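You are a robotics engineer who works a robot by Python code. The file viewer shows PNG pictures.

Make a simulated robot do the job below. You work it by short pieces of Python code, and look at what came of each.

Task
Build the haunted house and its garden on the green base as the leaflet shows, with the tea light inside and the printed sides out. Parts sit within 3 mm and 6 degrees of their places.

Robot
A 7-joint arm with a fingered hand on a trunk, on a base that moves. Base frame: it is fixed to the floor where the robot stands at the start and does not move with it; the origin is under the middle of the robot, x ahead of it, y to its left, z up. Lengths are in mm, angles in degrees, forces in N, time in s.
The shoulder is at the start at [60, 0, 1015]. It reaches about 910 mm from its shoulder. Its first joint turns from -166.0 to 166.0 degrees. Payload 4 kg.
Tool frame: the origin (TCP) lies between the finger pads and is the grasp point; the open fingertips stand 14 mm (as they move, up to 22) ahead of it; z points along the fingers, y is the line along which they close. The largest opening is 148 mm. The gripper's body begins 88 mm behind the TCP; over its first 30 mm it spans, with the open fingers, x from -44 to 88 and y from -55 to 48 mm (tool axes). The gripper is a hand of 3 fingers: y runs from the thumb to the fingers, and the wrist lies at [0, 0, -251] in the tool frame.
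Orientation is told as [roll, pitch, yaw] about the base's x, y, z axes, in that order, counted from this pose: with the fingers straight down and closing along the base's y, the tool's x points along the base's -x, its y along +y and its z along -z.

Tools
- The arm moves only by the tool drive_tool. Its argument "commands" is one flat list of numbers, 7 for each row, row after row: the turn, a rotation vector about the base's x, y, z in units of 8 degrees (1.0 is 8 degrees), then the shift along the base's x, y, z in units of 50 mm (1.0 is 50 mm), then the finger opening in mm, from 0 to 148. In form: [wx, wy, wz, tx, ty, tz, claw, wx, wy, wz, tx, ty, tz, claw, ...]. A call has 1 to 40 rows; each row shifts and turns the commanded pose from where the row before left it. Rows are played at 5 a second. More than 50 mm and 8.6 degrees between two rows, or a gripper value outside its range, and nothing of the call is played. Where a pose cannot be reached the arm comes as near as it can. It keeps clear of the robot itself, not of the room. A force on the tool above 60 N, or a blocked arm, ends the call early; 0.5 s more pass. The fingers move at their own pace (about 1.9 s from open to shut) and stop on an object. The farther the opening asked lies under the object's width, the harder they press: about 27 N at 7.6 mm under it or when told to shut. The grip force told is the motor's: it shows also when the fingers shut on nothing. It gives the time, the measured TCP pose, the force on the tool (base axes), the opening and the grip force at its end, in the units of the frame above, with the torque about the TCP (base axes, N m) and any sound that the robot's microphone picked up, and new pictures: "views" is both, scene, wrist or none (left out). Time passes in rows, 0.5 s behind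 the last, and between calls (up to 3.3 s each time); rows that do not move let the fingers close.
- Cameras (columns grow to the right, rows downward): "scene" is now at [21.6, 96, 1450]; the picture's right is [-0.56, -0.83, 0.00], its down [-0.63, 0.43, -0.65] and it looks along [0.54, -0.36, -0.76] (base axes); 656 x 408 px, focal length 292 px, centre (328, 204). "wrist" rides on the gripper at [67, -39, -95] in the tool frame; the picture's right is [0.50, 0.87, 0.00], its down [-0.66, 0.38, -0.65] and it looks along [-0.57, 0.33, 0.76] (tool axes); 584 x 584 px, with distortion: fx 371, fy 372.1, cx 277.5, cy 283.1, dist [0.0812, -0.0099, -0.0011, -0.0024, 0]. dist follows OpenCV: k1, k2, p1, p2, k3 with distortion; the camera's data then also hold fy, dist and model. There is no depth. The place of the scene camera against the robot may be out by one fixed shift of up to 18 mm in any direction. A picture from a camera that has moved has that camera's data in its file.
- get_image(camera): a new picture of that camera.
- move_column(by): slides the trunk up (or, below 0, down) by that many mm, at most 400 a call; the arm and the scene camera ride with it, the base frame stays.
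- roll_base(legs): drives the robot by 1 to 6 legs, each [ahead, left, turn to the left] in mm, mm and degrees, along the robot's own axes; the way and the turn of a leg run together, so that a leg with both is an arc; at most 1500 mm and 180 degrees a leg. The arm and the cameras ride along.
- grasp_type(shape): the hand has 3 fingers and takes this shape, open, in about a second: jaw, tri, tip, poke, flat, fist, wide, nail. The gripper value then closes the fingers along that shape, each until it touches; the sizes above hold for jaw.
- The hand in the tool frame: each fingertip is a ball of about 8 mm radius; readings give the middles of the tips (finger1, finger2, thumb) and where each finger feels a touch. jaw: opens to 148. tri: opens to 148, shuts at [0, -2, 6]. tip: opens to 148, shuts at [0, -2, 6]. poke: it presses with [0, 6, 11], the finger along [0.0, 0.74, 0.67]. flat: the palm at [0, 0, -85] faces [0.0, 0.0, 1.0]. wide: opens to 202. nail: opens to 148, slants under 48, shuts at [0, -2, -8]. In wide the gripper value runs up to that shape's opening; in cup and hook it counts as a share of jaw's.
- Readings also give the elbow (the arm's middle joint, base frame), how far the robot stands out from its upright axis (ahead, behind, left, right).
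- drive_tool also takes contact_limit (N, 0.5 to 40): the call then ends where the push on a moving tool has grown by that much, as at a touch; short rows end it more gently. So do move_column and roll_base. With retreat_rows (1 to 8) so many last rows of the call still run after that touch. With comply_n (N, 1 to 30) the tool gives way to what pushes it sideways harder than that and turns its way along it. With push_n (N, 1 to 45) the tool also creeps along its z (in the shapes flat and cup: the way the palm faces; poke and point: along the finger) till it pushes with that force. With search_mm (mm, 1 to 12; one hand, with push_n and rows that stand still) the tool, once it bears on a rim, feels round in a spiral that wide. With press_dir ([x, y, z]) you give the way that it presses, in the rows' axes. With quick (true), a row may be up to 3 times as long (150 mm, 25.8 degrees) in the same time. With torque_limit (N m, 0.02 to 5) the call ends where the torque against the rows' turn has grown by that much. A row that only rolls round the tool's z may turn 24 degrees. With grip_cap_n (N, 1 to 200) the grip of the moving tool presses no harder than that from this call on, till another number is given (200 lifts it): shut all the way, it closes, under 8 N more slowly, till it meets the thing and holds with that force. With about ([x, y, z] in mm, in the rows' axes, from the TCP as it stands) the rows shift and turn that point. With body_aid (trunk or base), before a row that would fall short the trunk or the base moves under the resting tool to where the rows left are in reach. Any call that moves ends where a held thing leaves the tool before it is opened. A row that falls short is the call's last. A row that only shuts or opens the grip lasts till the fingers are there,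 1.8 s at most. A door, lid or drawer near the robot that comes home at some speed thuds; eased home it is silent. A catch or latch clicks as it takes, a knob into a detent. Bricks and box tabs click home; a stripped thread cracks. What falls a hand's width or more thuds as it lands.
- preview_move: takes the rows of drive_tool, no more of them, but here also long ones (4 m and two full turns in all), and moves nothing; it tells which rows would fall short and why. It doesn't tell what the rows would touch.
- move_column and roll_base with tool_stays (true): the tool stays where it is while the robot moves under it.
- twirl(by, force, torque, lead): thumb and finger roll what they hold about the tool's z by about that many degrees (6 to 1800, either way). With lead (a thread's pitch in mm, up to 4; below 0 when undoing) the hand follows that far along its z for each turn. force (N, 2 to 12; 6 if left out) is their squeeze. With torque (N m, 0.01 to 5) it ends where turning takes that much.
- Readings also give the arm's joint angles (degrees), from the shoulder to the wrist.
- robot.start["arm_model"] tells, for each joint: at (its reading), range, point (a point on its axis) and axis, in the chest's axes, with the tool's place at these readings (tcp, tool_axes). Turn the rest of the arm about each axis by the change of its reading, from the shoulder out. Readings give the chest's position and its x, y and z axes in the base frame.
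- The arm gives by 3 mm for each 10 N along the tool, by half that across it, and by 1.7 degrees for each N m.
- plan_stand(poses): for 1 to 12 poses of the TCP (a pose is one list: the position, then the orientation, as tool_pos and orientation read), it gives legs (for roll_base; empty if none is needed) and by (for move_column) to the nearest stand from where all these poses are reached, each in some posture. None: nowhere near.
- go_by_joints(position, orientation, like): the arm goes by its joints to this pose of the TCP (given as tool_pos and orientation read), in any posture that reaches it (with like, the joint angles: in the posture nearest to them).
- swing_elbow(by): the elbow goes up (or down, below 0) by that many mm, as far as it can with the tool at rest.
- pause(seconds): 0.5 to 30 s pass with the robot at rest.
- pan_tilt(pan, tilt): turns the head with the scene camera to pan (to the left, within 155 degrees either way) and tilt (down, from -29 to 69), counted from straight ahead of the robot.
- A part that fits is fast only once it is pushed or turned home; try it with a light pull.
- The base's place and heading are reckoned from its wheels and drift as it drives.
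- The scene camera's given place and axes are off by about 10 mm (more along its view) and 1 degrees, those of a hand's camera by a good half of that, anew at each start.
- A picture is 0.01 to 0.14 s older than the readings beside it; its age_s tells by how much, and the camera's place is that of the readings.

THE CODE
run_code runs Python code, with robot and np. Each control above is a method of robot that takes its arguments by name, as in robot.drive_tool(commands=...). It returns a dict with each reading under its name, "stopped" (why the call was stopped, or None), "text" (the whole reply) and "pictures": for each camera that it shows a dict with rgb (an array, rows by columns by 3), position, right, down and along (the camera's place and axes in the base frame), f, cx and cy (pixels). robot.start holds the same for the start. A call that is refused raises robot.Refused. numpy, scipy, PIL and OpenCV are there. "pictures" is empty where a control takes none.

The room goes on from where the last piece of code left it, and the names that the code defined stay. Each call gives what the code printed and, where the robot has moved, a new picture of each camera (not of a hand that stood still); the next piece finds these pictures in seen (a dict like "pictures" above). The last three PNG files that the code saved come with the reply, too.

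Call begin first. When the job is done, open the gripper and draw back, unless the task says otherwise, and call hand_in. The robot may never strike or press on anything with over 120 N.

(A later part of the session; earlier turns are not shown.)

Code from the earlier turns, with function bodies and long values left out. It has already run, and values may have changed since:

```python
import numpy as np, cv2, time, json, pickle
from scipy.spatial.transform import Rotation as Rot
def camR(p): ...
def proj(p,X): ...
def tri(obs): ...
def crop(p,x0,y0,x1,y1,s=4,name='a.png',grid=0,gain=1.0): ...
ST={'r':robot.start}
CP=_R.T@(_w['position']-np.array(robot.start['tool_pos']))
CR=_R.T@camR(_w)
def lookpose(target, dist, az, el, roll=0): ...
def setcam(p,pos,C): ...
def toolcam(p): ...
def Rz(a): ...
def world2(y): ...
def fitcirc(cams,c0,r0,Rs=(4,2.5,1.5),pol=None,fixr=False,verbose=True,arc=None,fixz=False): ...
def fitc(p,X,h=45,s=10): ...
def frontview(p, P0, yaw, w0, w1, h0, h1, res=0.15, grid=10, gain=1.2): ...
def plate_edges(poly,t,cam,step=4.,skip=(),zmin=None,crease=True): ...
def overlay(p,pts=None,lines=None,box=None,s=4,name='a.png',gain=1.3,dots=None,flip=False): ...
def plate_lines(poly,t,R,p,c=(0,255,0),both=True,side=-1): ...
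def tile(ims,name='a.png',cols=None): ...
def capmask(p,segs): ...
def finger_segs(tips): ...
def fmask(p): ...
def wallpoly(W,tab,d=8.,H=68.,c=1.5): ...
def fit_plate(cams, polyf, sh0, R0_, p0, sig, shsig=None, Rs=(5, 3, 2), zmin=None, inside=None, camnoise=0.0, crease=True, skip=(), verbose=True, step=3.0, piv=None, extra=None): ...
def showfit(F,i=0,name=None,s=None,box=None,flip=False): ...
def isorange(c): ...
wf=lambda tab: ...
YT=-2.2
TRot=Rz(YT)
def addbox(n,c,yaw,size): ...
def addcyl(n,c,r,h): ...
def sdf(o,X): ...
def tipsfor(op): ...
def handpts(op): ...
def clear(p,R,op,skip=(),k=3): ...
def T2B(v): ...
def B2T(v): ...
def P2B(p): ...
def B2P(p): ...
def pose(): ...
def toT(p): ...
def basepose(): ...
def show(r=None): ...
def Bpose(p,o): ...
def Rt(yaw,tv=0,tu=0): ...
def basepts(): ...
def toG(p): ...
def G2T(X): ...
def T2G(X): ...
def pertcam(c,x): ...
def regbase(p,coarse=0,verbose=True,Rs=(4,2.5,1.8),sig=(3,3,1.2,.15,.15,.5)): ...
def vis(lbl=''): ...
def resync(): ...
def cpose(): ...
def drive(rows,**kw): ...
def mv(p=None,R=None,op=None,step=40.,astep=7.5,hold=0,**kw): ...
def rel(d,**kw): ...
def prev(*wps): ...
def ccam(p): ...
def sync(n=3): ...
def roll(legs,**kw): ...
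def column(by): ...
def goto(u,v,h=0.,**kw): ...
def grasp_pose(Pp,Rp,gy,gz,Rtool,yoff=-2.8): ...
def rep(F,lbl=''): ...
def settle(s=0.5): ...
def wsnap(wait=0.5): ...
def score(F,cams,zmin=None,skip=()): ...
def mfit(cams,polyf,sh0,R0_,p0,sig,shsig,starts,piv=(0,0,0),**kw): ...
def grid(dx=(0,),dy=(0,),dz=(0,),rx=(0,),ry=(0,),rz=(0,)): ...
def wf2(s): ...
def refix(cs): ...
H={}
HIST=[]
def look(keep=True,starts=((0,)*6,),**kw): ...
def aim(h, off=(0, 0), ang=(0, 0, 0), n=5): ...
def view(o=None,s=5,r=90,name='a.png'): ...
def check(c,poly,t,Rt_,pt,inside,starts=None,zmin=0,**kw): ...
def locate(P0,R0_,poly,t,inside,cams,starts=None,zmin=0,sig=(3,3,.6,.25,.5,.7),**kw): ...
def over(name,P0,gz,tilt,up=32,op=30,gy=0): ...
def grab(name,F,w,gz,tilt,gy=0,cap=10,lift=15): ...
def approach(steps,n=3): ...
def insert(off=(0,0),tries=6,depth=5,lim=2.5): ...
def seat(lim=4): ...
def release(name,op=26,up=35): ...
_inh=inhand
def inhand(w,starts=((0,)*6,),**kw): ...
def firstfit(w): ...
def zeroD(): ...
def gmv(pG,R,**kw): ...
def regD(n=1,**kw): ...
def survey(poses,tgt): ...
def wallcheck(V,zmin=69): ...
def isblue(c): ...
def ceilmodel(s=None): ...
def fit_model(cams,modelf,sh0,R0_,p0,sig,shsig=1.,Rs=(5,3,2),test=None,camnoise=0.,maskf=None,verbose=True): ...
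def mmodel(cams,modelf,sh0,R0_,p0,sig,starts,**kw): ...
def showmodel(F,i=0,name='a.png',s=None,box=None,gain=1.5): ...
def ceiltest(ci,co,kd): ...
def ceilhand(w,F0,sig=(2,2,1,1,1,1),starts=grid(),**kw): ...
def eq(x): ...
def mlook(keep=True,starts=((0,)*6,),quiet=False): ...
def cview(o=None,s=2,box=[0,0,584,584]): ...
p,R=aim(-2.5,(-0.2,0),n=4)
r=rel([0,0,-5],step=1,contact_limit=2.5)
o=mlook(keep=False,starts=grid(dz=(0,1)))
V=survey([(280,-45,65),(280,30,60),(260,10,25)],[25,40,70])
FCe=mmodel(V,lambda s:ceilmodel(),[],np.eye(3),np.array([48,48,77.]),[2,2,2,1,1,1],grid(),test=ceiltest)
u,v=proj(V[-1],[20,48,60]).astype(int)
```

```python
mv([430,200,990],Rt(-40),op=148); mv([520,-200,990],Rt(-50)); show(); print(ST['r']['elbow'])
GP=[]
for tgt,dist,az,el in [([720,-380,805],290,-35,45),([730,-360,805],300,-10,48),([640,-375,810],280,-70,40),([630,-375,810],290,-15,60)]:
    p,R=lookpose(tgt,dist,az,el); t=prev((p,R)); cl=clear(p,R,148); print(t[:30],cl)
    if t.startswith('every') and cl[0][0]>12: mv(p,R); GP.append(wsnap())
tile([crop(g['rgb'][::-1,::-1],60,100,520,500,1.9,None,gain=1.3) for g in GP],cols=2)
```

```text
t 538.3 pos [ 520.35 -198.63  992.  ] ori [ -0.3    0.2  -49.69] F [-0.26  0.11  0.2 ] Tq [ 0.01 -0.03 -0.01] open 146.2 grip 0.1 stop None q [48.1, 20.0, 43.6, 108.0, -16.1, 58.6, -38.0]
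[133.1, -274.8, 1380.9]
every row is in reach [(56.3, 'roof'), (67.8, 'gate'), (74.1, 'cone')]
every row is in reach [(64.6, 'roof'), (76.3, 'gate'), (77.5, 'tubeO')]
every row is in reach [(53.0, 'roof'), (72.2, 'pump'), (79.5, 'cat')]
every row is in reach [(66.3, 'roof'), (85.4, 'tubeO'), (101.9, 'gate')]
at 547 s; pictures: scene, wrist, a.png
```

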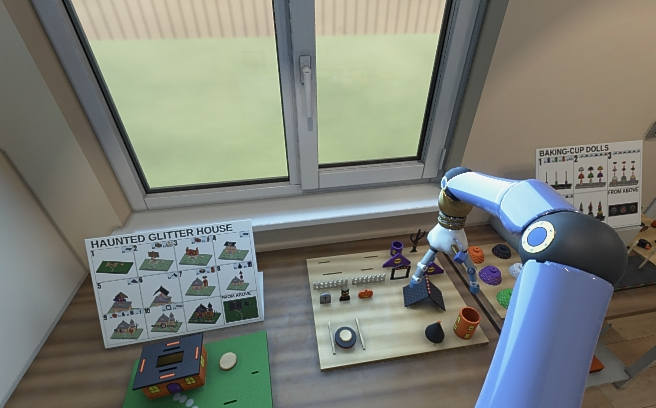

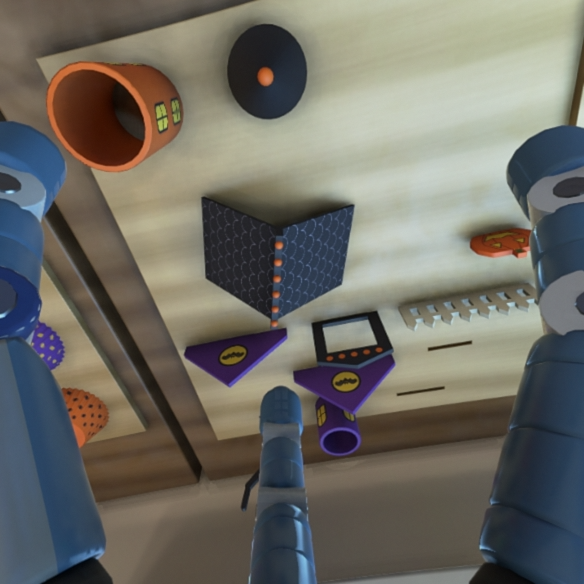

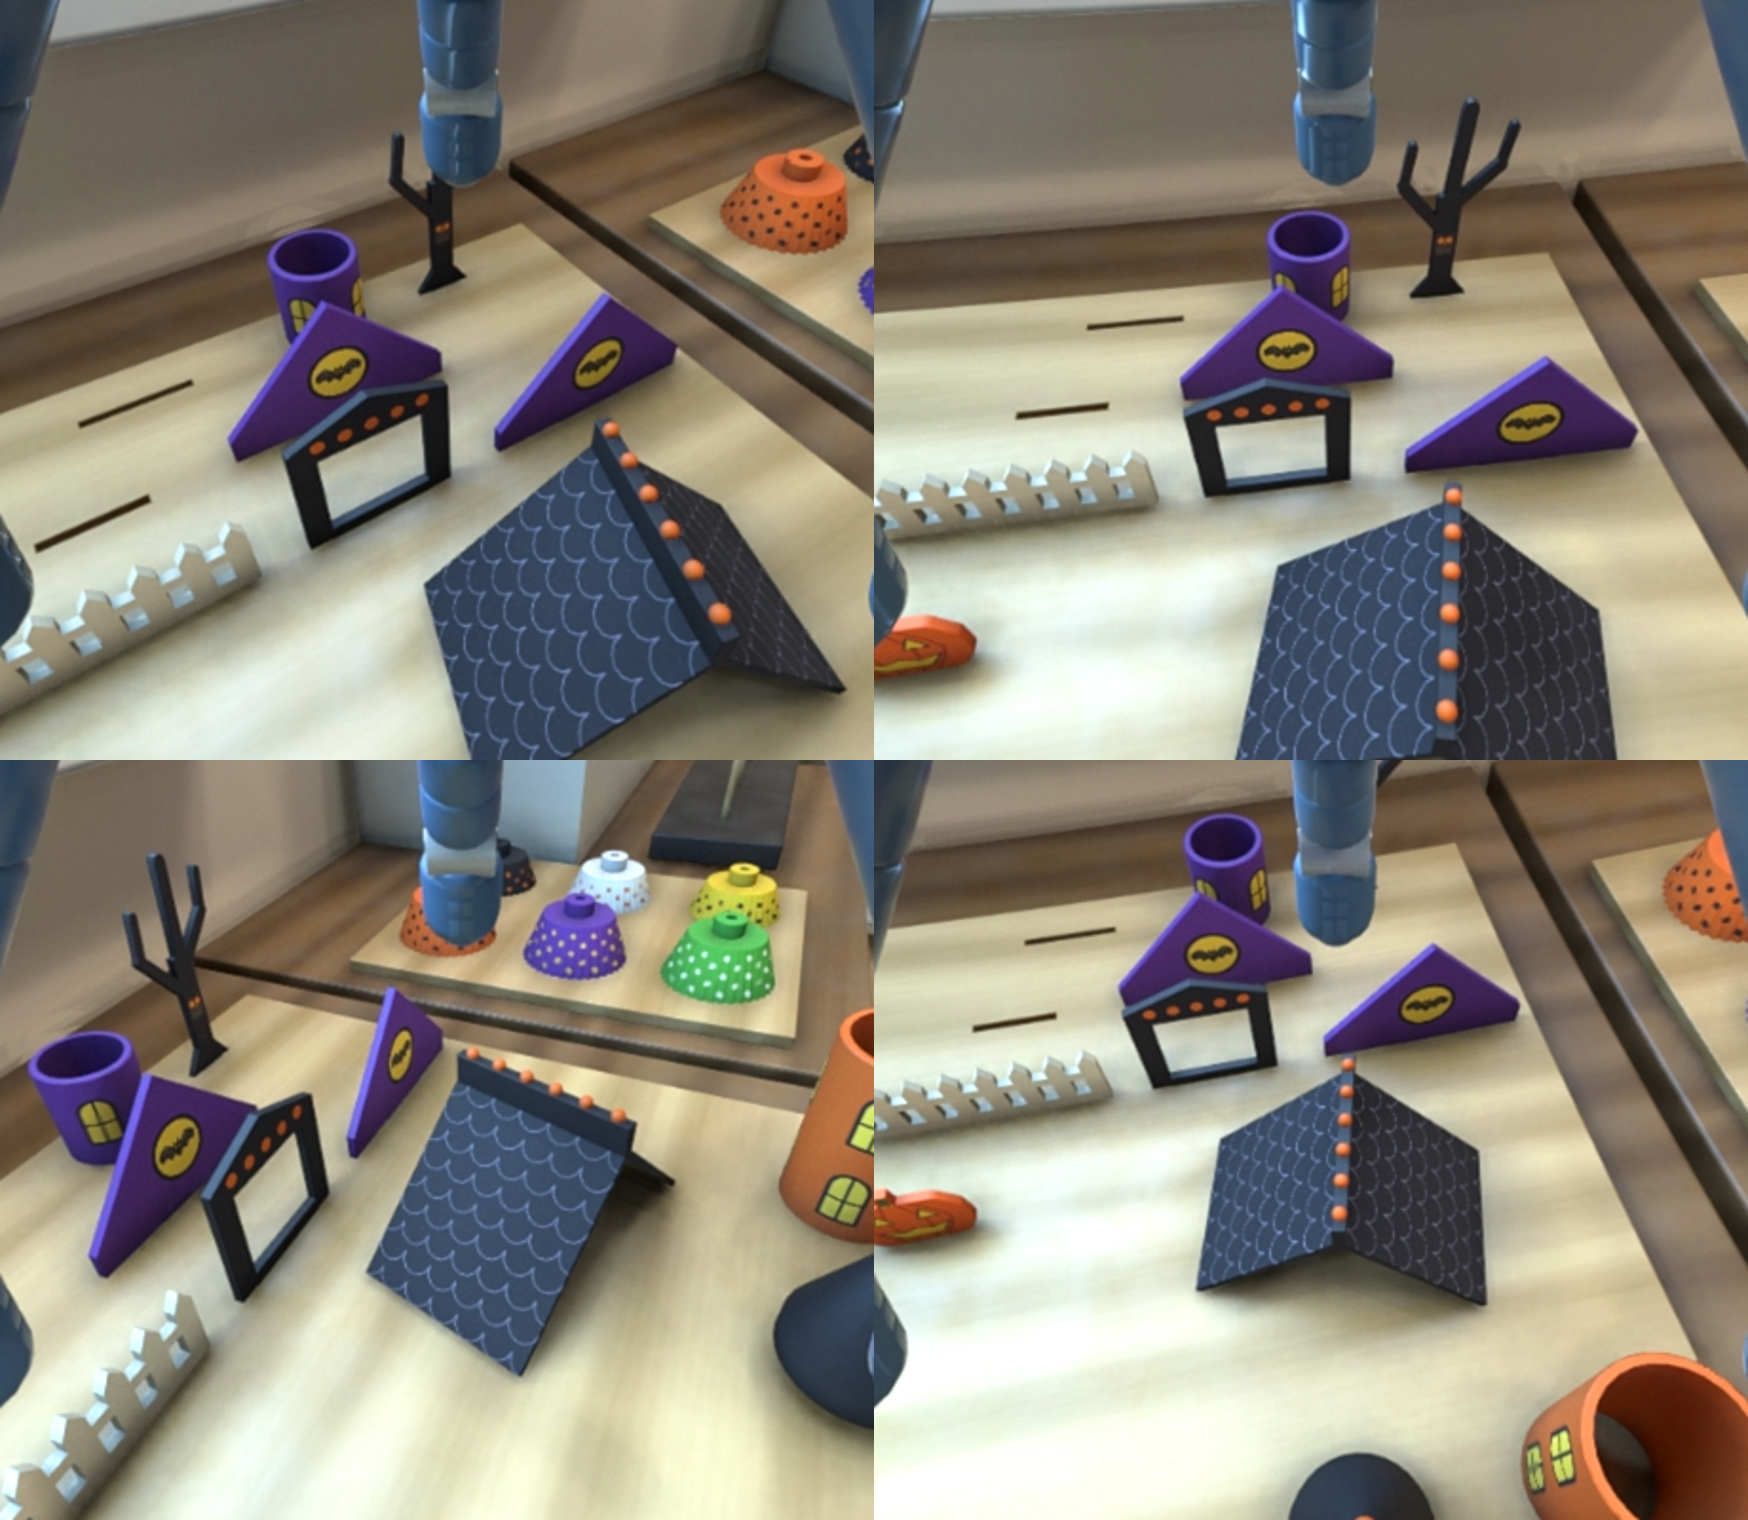

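```python
def g19(i,x,y):
    x-=874*(i%2); y-=760*(i//2); return (GP[i],(583-(60+x/1.9-0.5),583-(100+y/1.9-0.5)))
for n,o in [('g2 apex',[(0,608,296),(1,1549,359),(2,393,988),(3,1434,946)]),('g2 BL',[(0,500,449),(1,1407,472),(2,354,1157),(3,1326,1055)]),('g1 apex',[(0,324,303),(1,1285,289),(2,151,1076),(3,1200,894)]),
 ('ball far',[(0,611,429),(1,1453,496),(2,473,1053),(3,1349,1065)]),('ball near',[(0,720,613),(1,1447,711),(2,619,1115),(3,1339,1213)]),('eave FL',[(0,425,586),(1,1278,567),(2,367,1272),(3,1220,1139)]),('eave NL',[(2,520,1373),(3,1197,1288)]),('eave NR',[(0,844,688),(2,674,1183),(3,1487,1302)]),('eave FR',[(0,722,507),(1,1598,610),(3,1478,1151)]),
 ('fin top near',[(0,731,640),(1,1445,737),(2,632,1123),(3,1338,1229)]),('fin foot far L',[(0,593,447),(2,457,1082)]),
 ('tree top',[(1,1471,100),(2,156,855)]),('tree BL',[(0,420,293),(1,1411,298),(2,192,1074)]),('tubeP top',[(0,313,257),(1,1308,237),(2,83,1063),(3,1223,843)])]:
    print(n,tri([g19(*q) for q in o]))
def gablepoly(s,tab=36,d=7,c=1.5):
    W,h,Hh=s[:3]; return [(-W/2,0),(-tab/2,0),(-tab/2,-d+c),(-tab/2+c,-d),(tab/2-c,-d),(tab/2,-d+c),(tab/2,0),(W/2,0),(W/2,h),(0,Hh),(-W/2,h)]
def ispurple(c): return (c[...,2]>c[...,1]*1.5)&(c[...,0]>c[...,1]*1.08)&(c[...,2]>25)
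ZT=776.6
Fg2=mfit(GP,lambda s:(gablepoly(s),s[3]),[99,10,59,3.9],TRot,np.array([700,-430,ZT]),[4,4,1,.3,1,.7],[2,2,2,.2],grid(dx=(-3,0,3),dy=(-3,0,3)),zmin=0,inside=ispurple,camnoise=.6); rep(Fg2)
Fg1=mfit(GP,lambda s:(gablepoly(s),s[3]),Fg2['sh'],TRot,np.array([757,-337,ZT]),[4,4,1,.3,1,.7],[.3,.3,.3,.1],grid(dx=(-3,0,3),dy=(-3,0,3)),zmin=0,inside=ispurple,camnoise=.6); rep(Fg1)
tile([showfit(Fg2,1,s=5,flip=True),showfit(Fg1,1,s=5,flip=True)])
```

```text
g2 apex (array([ 698.99, -432.44,  837.17]), [0.8, 1.09, 0.47, 0.64])
g2 BL (array([ 700.52, -383.18,  775.31]), [0.94, 1.09, 0.19, 0.92])
g1 apex (array([ 758.56, -340.44,  835.82]), [1.7, 1.56, 1.1, 0.82])
ball far (array([ 641.07, -377.98,  848.69]), [1.15, 0.56, 0.41, 0.7])
ball near (array([ 583.98, -359.14,  849.  ]), [1.11, 0.82, 0.55, 0.69])
eave FL (array([ 664.68, -322.97,  777.77]), [0.59, 0.94, 0.41, 0.73])
eave NL (array([ 596.58, -300.77,  779.56]), [0.11, 0.11])
eave NR (array([ 560.79, -414.39,  776.56]), [0.89, 0.9, 0.06])
eave FR (array([ 627.82, -436.46,  777.34]), [0.38, 0.87, 0.83])
fin top near (array([ 578.95, -357.26,  847.92]), [0.85, 0.83, 0.38, 0.47])
fin foot far L (array([ 647.49, -378.08,  834.32]), [0.41, 0.41])
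tree top (array([ 808.84, -430.66,  882.13]), [0.27, 0.27])
tree BL (array([ 809.95, -412.53,  775.6 ]), [0.99, 1.36, 0.63])
tubeP top (array([ 813.59, -358.46,  817.91]), [0.76, 0.96, 1.23, 0.74])
scores [366, 366, 366, 366, 366, 366] n [114, 120, 75, 119] sd [0.57 0.53 0.72 0.13 0.2  0.1 ] shape [99.32 11.73 61.05  4.  ]
 [ 698.86 -431.9   776.14] [ 0.14  0.37 -2.05]
scores [330, 330, 330, 289, 262, 250] n [109, 97, 76, 100] sd [0.54 0.33 0.54 0.09 0.2  0.11] shape [99.26 11.63 61.24  4.09]
 [ 757.03 -339.18  776.23] [ 0.07  0.3  -2.05]
at 547 s; pictures: a.png
```

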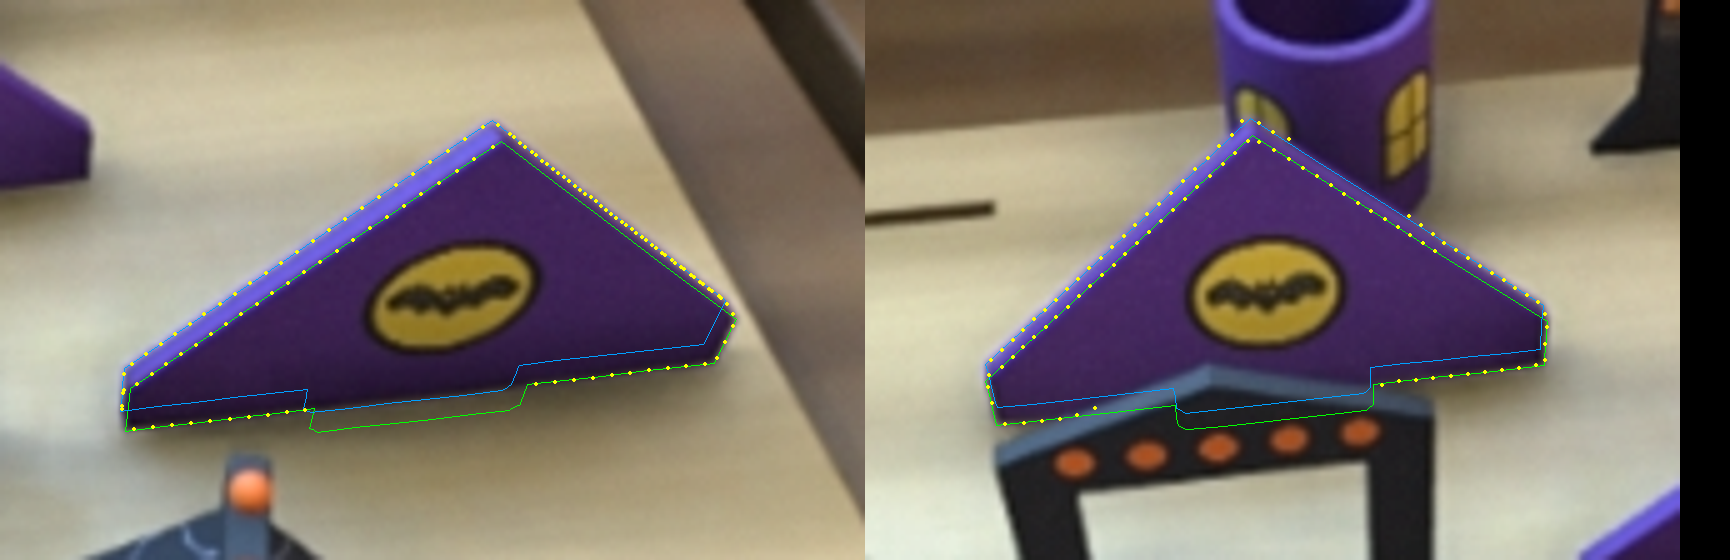

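```python
GS=[99.5,11.7,61.3]; GPo=gablepoly(GS)
addbox('gable1',[757,-339.2,ZT],YT,[4,99,61]); addbox('gable2',[698.9,-431.9,ZT],YT,[4,99,61]); addbox('tree',[811,-428,ZT],YT,[4,58,107]); addcyl('tubeP',[813.6,-358.5,ZT],19.5,42)
addbox('roof',[612.5,-368.6,ZT],-18,[72,120,25]); addbox('roof2',[612.5,-368.6,ZT],-18,[72,70,45]); addbox('roof3',[612.5,-368.6,ZT],-18,[72,25,76]); addbox('gate',[702.5,-325,ZT],YT,[4,61,66])
mv([640,-300,960],Rt(-90,-6),op=26)
P0=[757,-339.2,ZT]
w=over('gable1',P0,45,-7,op=26,up=34)
if w is not None:
    F=locate(P0,TRot,GPo,3.95,ispurple,[w]); showfit(F,0,'a.png'); show()
```

```text
clear [(4.6, 'gate'), (17.0, 'tubeP'), (25.2, 'tree')]
every row is in reach
scores [71, 71, 71, 71, 30, 27] n [73] sd [0.11 0.1  0.32 0.21 0.08 0.09] shape []
part [ 757.98 -339.79  776.87] [ 0.05  0.18 -2.16]
t 552.3 pos [ 760.51 -338.89  862.6 ] ori [  6.6    0.4  -91.99] F [-0.27  0.1   0.03] Tq [-0.01 -0.02 -0.04] open 26.5 grip 0.0 stop None q [26.6, 72.4, 24.4, 32.0, -21.9, 71.8, -12.1]
at 552 s; pictures: scene, wrist, a.png
```

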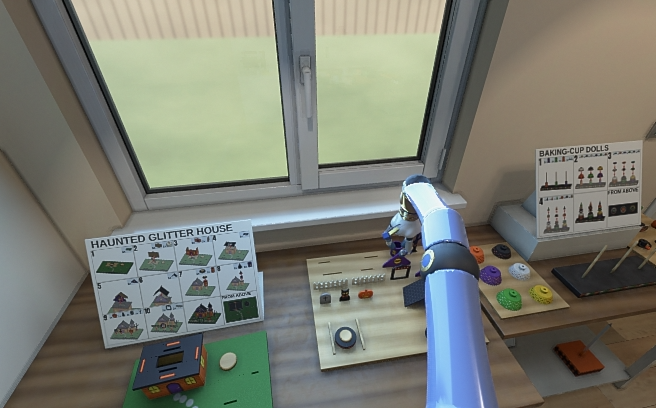

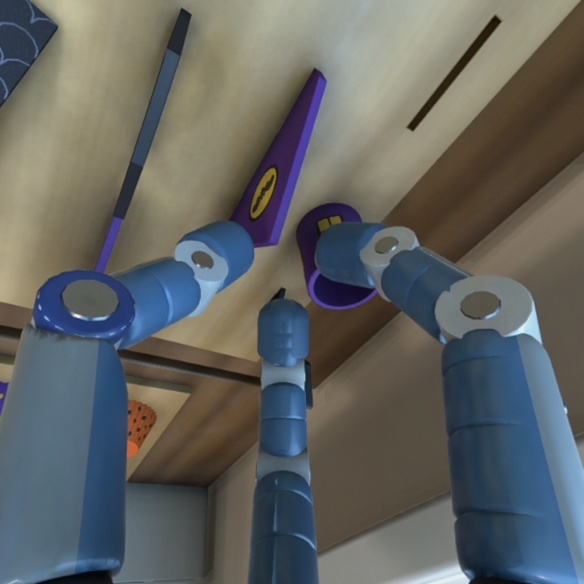

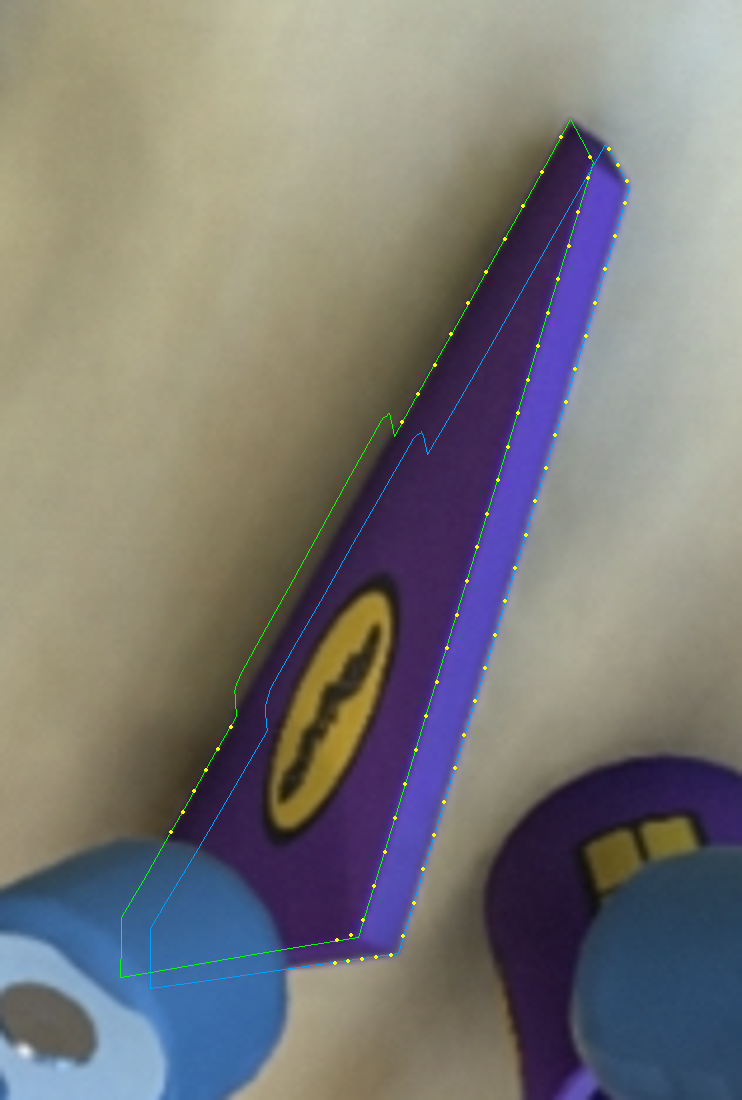

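```python
H.clear(); H.update(poly=GPo,t=3.95,inside=ispurple,d=7,tab=36,Rt=Rz(180),pt=np.array([72,48,77.6]),freeze=False)
w=grab('gable1',F,w,45,-7,cap=12)
mv([748,-339,945],TRot@Rt(-90,-9),step=20); mv([540,-50,985],Rt(-60),step=30); w=wsnap(); H['zmin']=0; firstfit(w); H.pop('zmin')
F=mfit([toolcam(w)],lambda s:(gablepoly(GS,*s),3.95),[36,7,1.5],H['R'],H['p'],[.3,.3,.3,.3,.3,.3],[1,3,1],grid(),inside=ispurple,Rs=(6,3,2),step=2.)
tile([showfit(F,0,s=6,box=[220,50,380,260]),crop(w,220,50,380,260,6,None,gain=1.4)])
```

```text
t 556.5 pos [ 759.71 -339.55  827.3 ] ori [  6.6    0.4  -92.09] F [-0.12  0.11  0.11] Tq [ 0.02  0.04 -0.01] open 2.8 grip 11.6 stop None q [26.4, 75.4, 23.7, 32.1, -22.0, 68.7, -12.1] ('touch', [None, None, [-0.8, -5.1, 6.4]])
t 558.6 pos [ 758.9  -338.15  843.3 ] ori [  6.6    0.4  -91.99] F [0.35 0.47 0.4 ] Tq [ 0.05  0.   -0.01] open 2.8 grip 11.7 stop None q [26.5, 73.9, 23.8, 32.5, -21.7, 69.8, -12.1] ('touch', [None, None, [0.6, -5.1, 5.6]])
scores [42, 42, 41, 41, 41] n 47 sd [0.15 0.44 0.41 0.81 0.17 0.29] p [-0.36 -1.9  51.32] rot [-0.83 -1.13  0.42]
scores [83] n [92] sd [0.09 0.09 0.28 0.26 0.09 0.11] shape [35.79  7.39  1.78]
at 564 s; pictures: scene, wrist, a.png
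```

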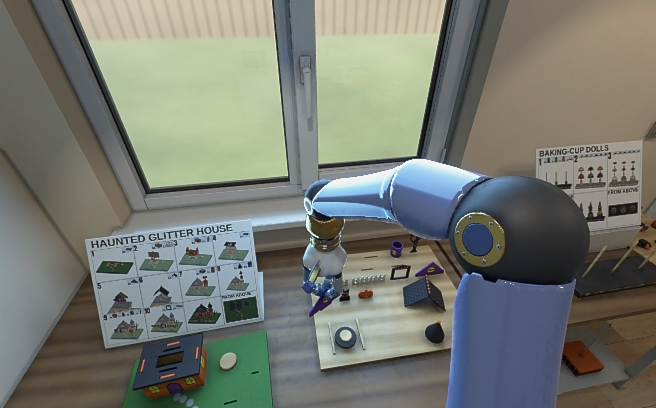

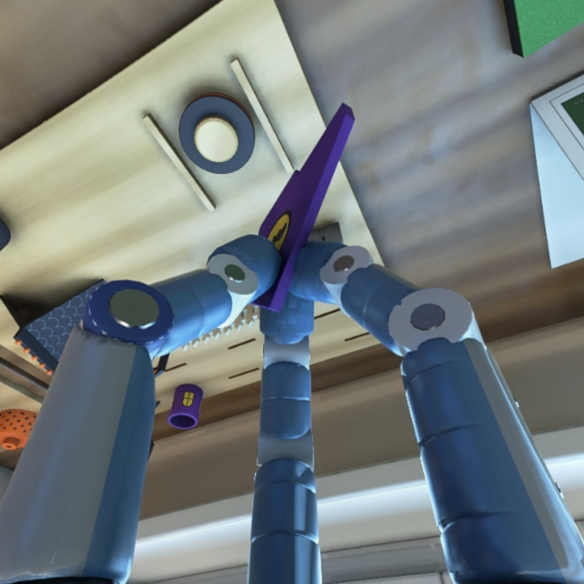

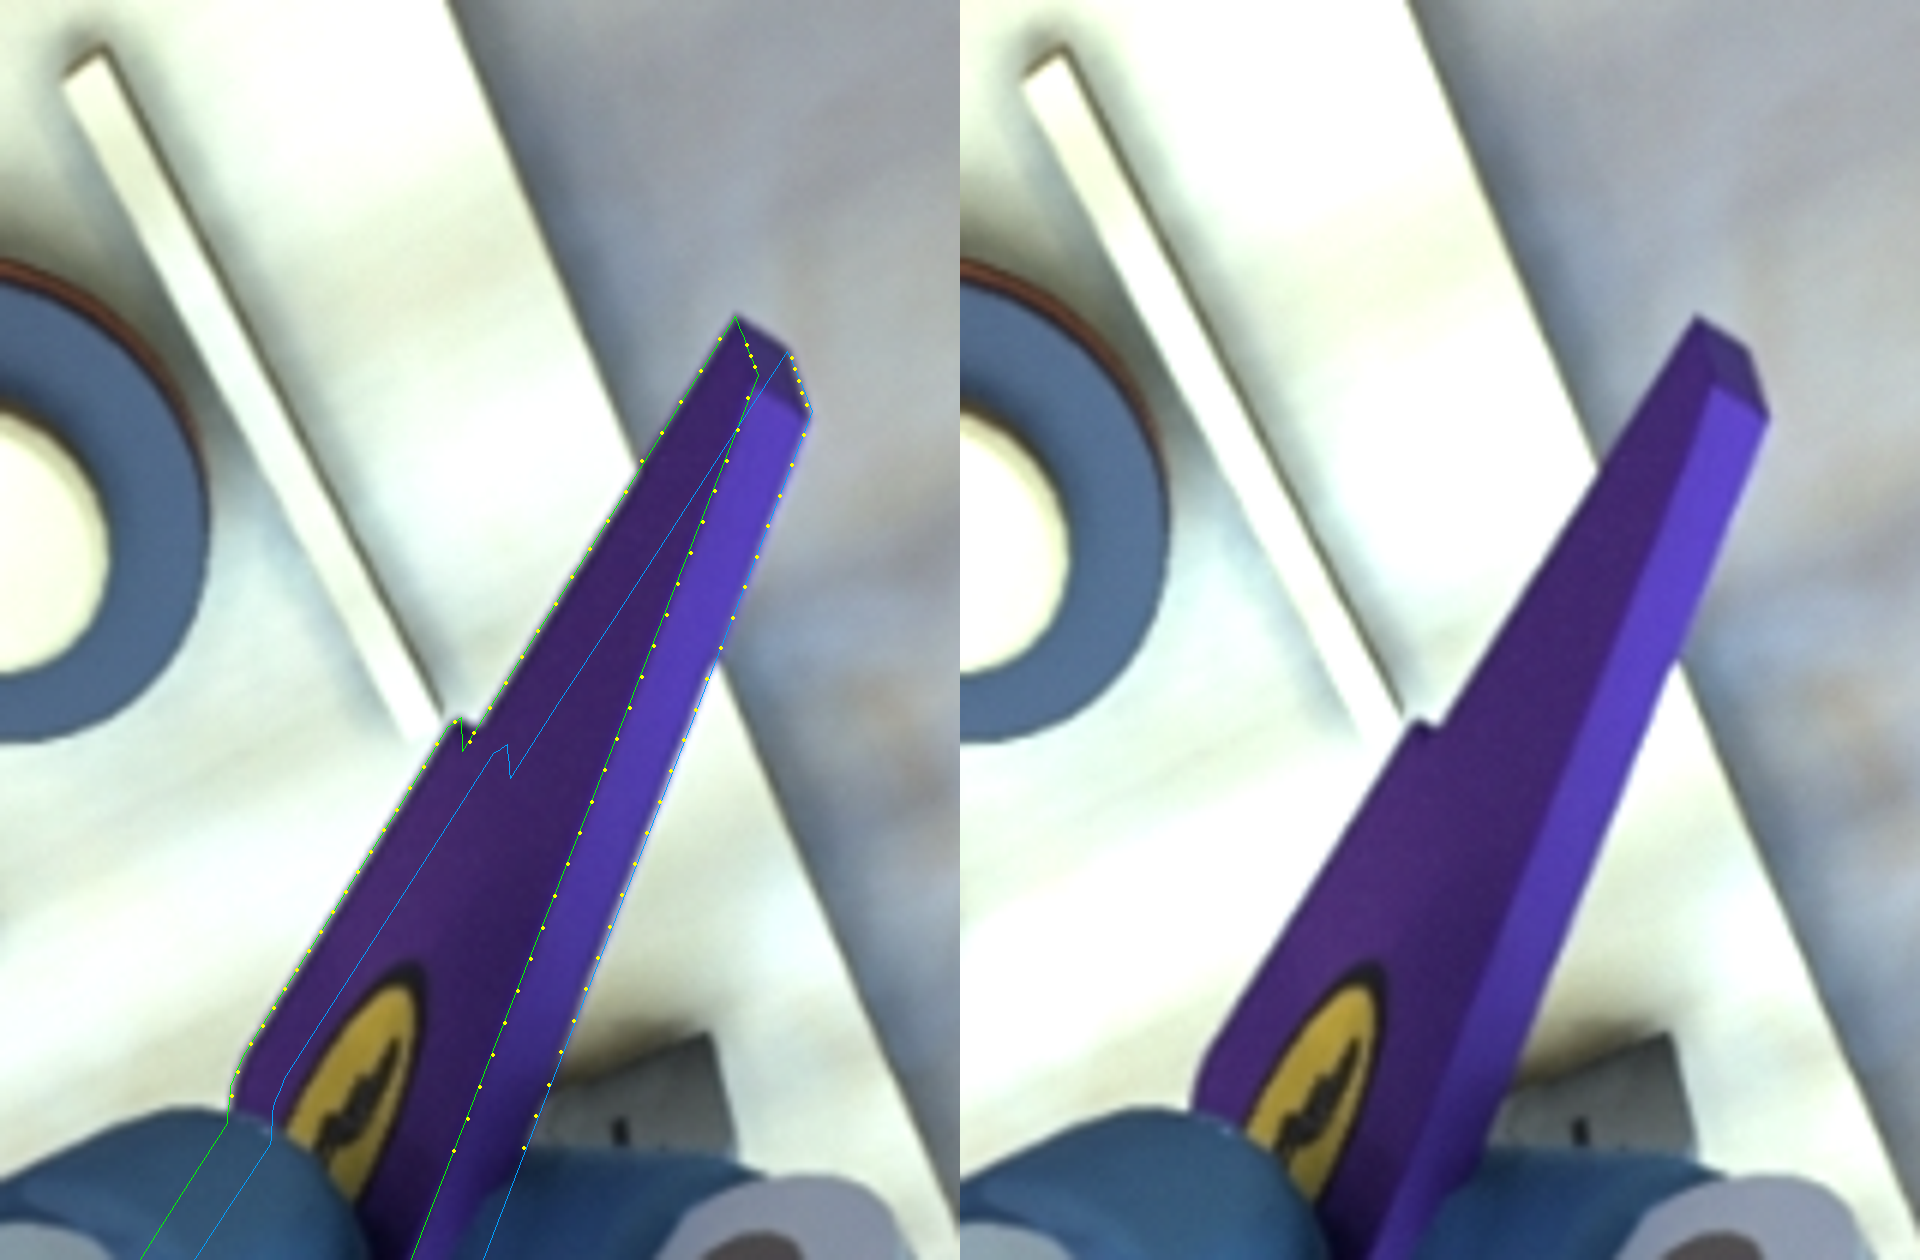

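```python
GPo=gablepoly(GS,36,7.5,1.8); H.update(poly=GPo,d=7.5,R=F['R'],p=F['p'])
CEIL=np.array([48,48,77.6])
def ceiltest2(ci,co,kd):
    b=lambda c:isblue(c)&(c[...,1]>c[...,0])
    return b(ci)&(~b(co)|(co.sum(1)<0.75*ci.sum(1)))&~ispurple(co)&(kd!=1)
_regbase=regbase; MODE={'ceil':False}
def regbase(w,**kw):
    c=_regbase(w,**kw)
    if not MODE['ceil']: return c
    F=fit_model([c],lambda s:ceilmodel(),[],np.eye(3),CEIL.copy(),[1.5,1.5,.6,.1,.1,.5],test=ceiltest2,verbose=False,Rs=(4,2.5,2))
    Q=F['R'].T; c2=setcam(c,CEIL+Q@(c['position']-F['p']),Q@camR(c)); c2['tR']=camR(c2)@CR.T; c2['tp']=c2['position']-c2['tR']@CP; c2['E']=np.r_[c['E'],F['E'][0][0]]
    print('   ceiling',F['p']-CEIL,Rot.from_matrix(F['R']).as_rotvec(degrees=True),'n',len(F['E'][0][0]),'sc %d'%F['score']); return c2
MODE['ceil']=True
def inhand(w,starts=((0,)*6,),**kw):
    if 'sig' not in kw: kw['sig']=(0.4,.06,.08,.05,3,.2) if H.get('freeze') else H.get('sig0',(1,1.5,1.5,2,3,2))
    return _inh(w,starts,**kw)
H['sig0']=(1,1.5,.5,.25,3,2)
mv([500,150,1000],Rt(20),step=30); gmv([69,48,175],Rt(90),step=30,hold=1); show(); firstfit(wsnap()); o=look()
ok=approach([(15,(0,0))]); H['freeze']=True; ok=ok and approach([(4,(0,0))]); view(s=4,r=110)
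```

```text
pose off by 5.4 mm 0.4 deg
t 569.3 pos [537.93 321.69 952.3 ] ori [-0.2   0.2  92.91] F [-0.08  0.18 -1.3 ] Tq [-0.01 -0.06  0.  ] open 2.8 grip 12.1 stop None q [-22.4, 63.0, 60.4, 54.7, -51.3, 84.6, -115.1] ('touch', [None, None, [-0.2, -5.4, 6.8]])
scores [53, 52, 52, 52, 52] n 58 sd [0.1  0.19 0.31 0.24 0.08 0.1 ] p [ 0.05 -1.05 51.57] rot [-0.65 -2.56  0.75]
   ceiling [0.31 0.57 1.37] [-0.05  0.07  0.09] n 122 sc 98
tab [ 3.14 -1.44 35.16] ang [-0.43 -2.47  0.23] D [-0.93  1.38 -3.35] hand [-0.19 -1.09 51.4 ] [-0.62 -2.51  0.7 ] sc 53 nb 295 F [-0.05  0.33 -0.12]
   ceiling [-0.07  0.7   1.62] [-0.04  0.06  0.13] n 103 sc 87
tab [-1.99  0.16 16.68] ang [0.33 0.09 0.28] D [ 0.9   1.51 -1.81] hand [-0.18 -1.03 51.27] [-0.56 -2.65  0.73] sc 52 nb 231 F [-0.08 -0.22 -0.14]
   ceiling [-0.    0.53  1.48] [-0.02  0.05  0.14] n 88 sc 75
tab [-1.42  1.21  5.57] ang [-0.12  0.05  0.32] D [ 1.34  0.11 -1.02] hand [-0.17 -0.93 51.27] [-0.56 -2.77  0.81] sc 54 nb 196 F [ 0.05 -0.08  0.06]
at 574 s; pictures: scene, wrist, a.png
```

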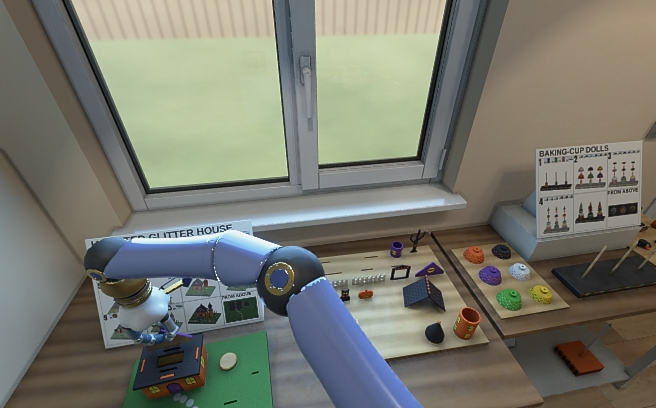

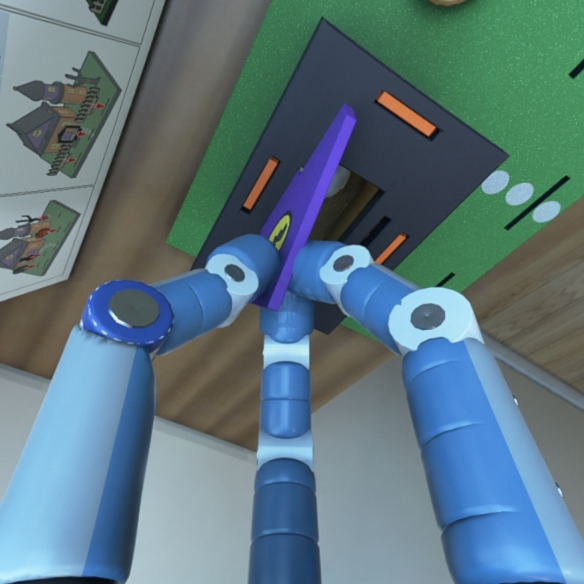

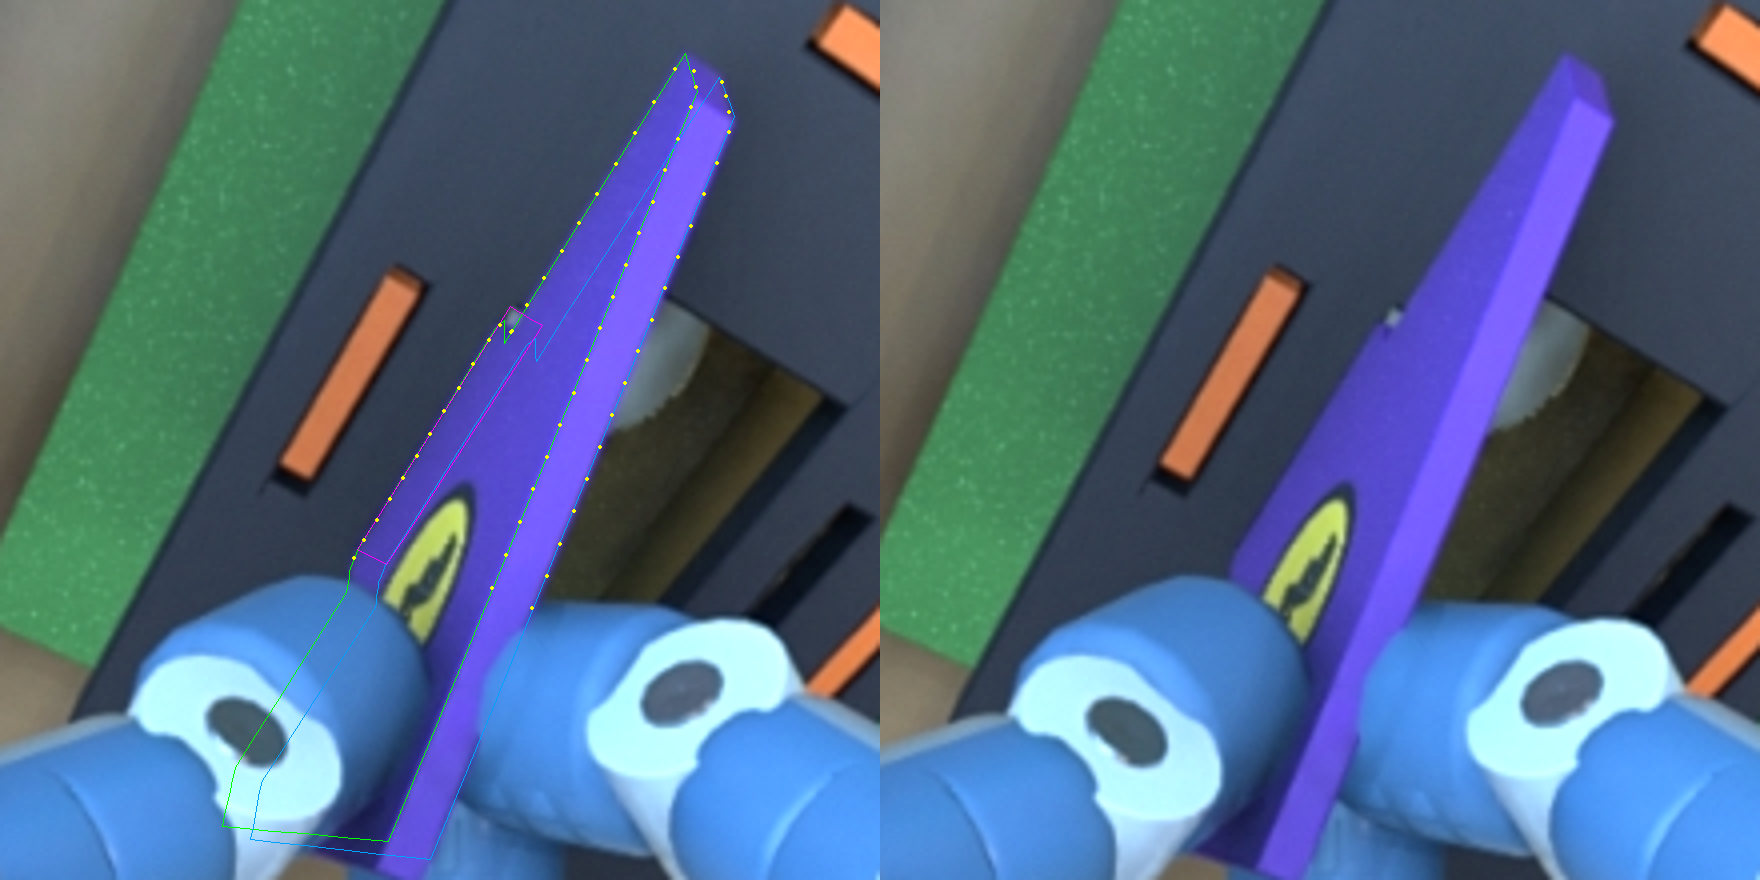

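```python
def toolcam(p,thumb=True):
    q=setcam(p,CP,CR); q.pop('_m',None)
    if thumb and H.get('poly') is not None: q['_m']=capmask(q,[(a,b,r-1.5) for a,b,r in finger_segs(p['tips'])[6:]])
    return q
H['sig0']=(1,1.5,1,1,3,2); H['zs']=1.; H['step']=2.
w=wsnap(); firstfit(w); o=look(); view(s=3.5,r=130)
```

```text
scores [96, 96, 96, 96, 96] n 109 sd [0.08 0.16 0.2  0.22 0.06 0.08] p [ 0.43 -1.32 49.74] rot [ 1.23 -2.55  1.36]
   ceiling [-0.01  0.52  1.44] [-0.04  0.05  0.14] n 88 sc 75
tab [-1.77  2.06  7.24] ang [1.64 0.24 0.81] D [ 1.33  0.09 -0.99] hand [ 0.47 -1.35 49.65] [ 1.21 -2.57  1.34] sc 96 nb 194 F [-0.06  0.21  0.  ]
at 575 s; pictures: scene, wrist, a.png
```

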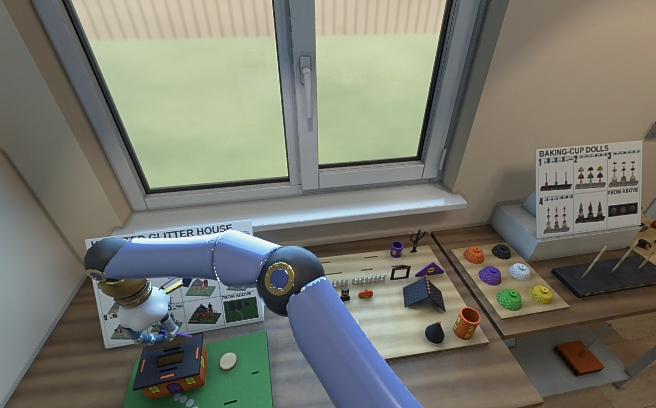

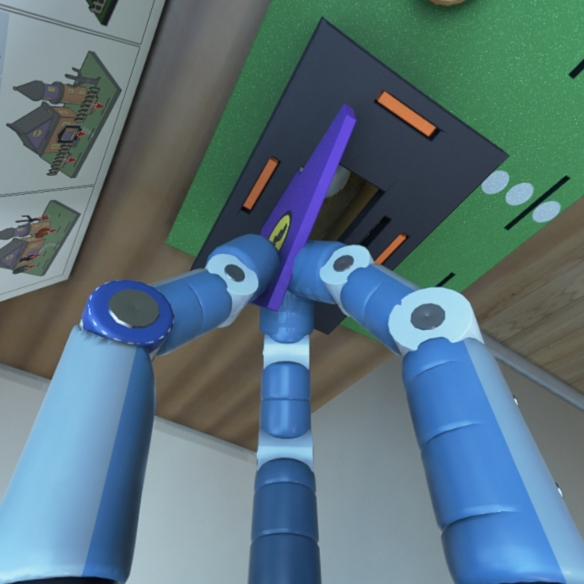

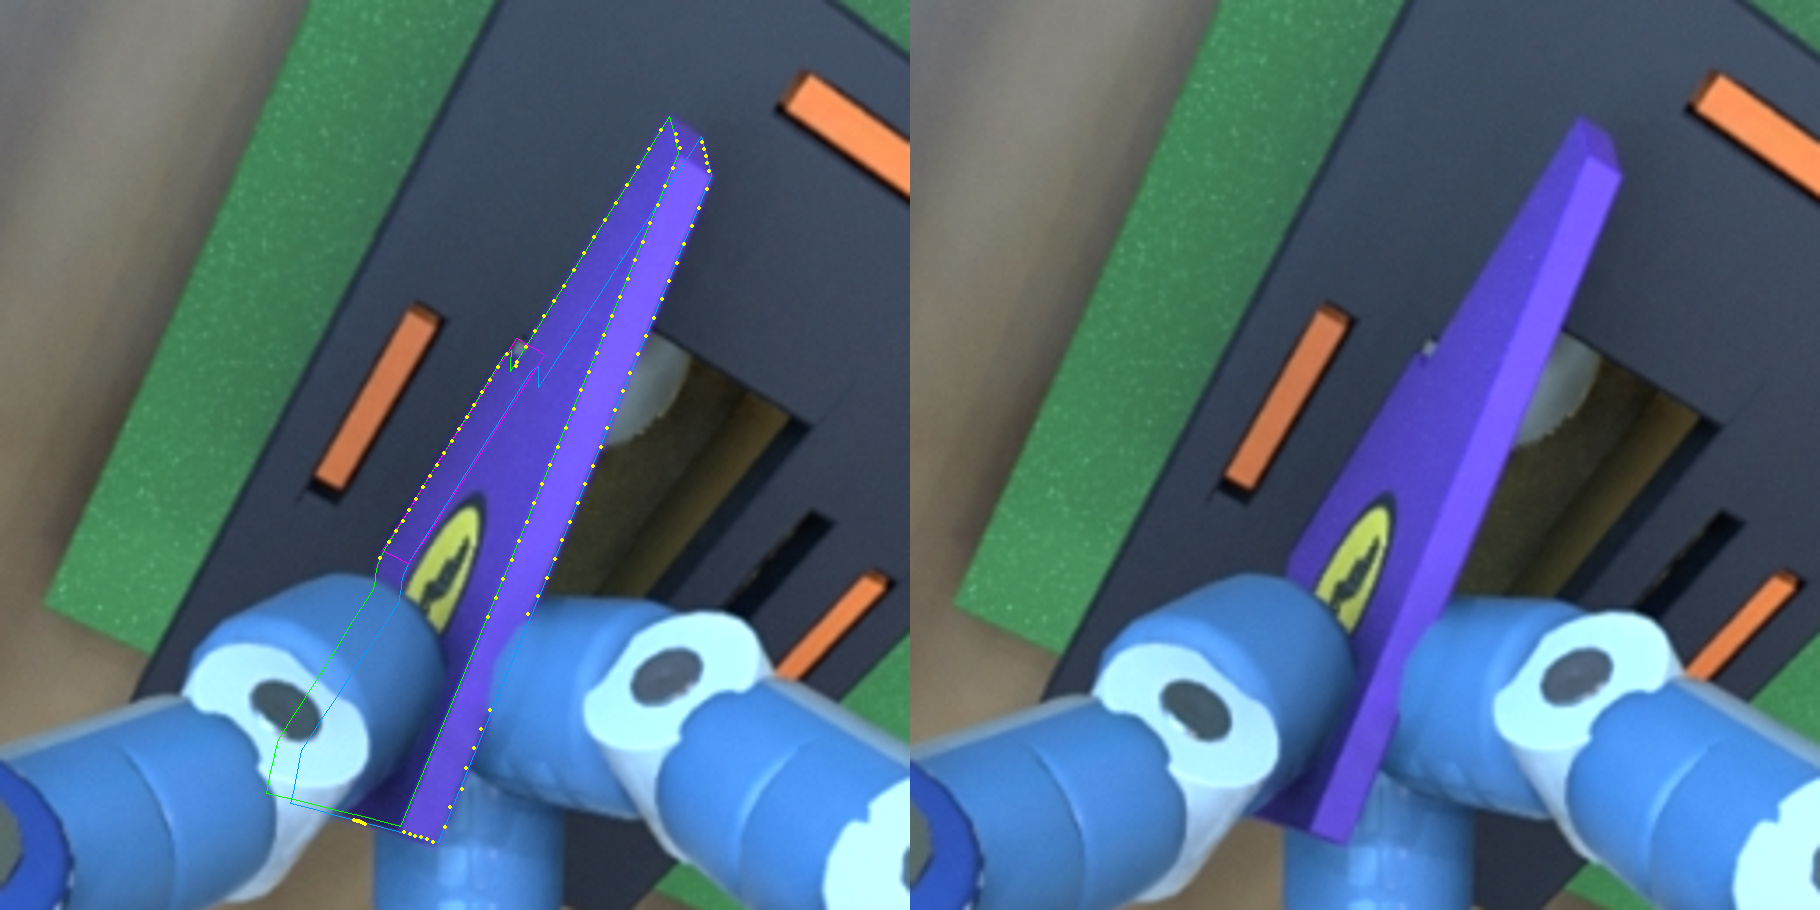

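```python
H['freeze']=True; HIST[:]=HIST[-3:]
ok=approach([(4,(0,0))]) and insert(depth=4.5,tries=4,lim=2)
view(s=4,r=110)
```

```text
ceiling [-0.01  0.16  1.29] [-0.01  0.05  0.12] n 96 sc 85
tab [-0.08  0.89  5.05] ang [ 0.15 -0.23 -0.12] D [ 1.47 -0.17 -0.2 ] hand [ 0.47 -1.45 49.66] [ 1.21 -2.49  1.25] sc 84 nb 205 F [-0.08 -0.21  0.18]
   ceiling [-0.04  0.18  1.26] [-0.01  0.04  0.12] n 96 sc 83
tab [0.56 0.26 2.35] ang [ 0.13 -0.26 -0.15] D [ 0.93  0.25 -0.24] hand [ 0.46 -1.43 49.66] [ 1.21 -2.53  1.23] sc 75 nb 203 F [0.09 0.32 0.14]
   ceiling [0.17 0.28 1.34] [-0.05  0.05  0.14] n 95 sc 77
tab [ 0.25 -0.48 -4.76] ang [ 0.08 -0.56 -0.21] D [ 1.52  0.62 -0.84] hand [ 0.43 -1.17 49.66] [ 1.2  -2.9   1.16] sc 59 nb 194 F [-0.46 -0.2  -0.23]
IN at try 1
at 580 s; pictures: scene, wrist, a.png
```

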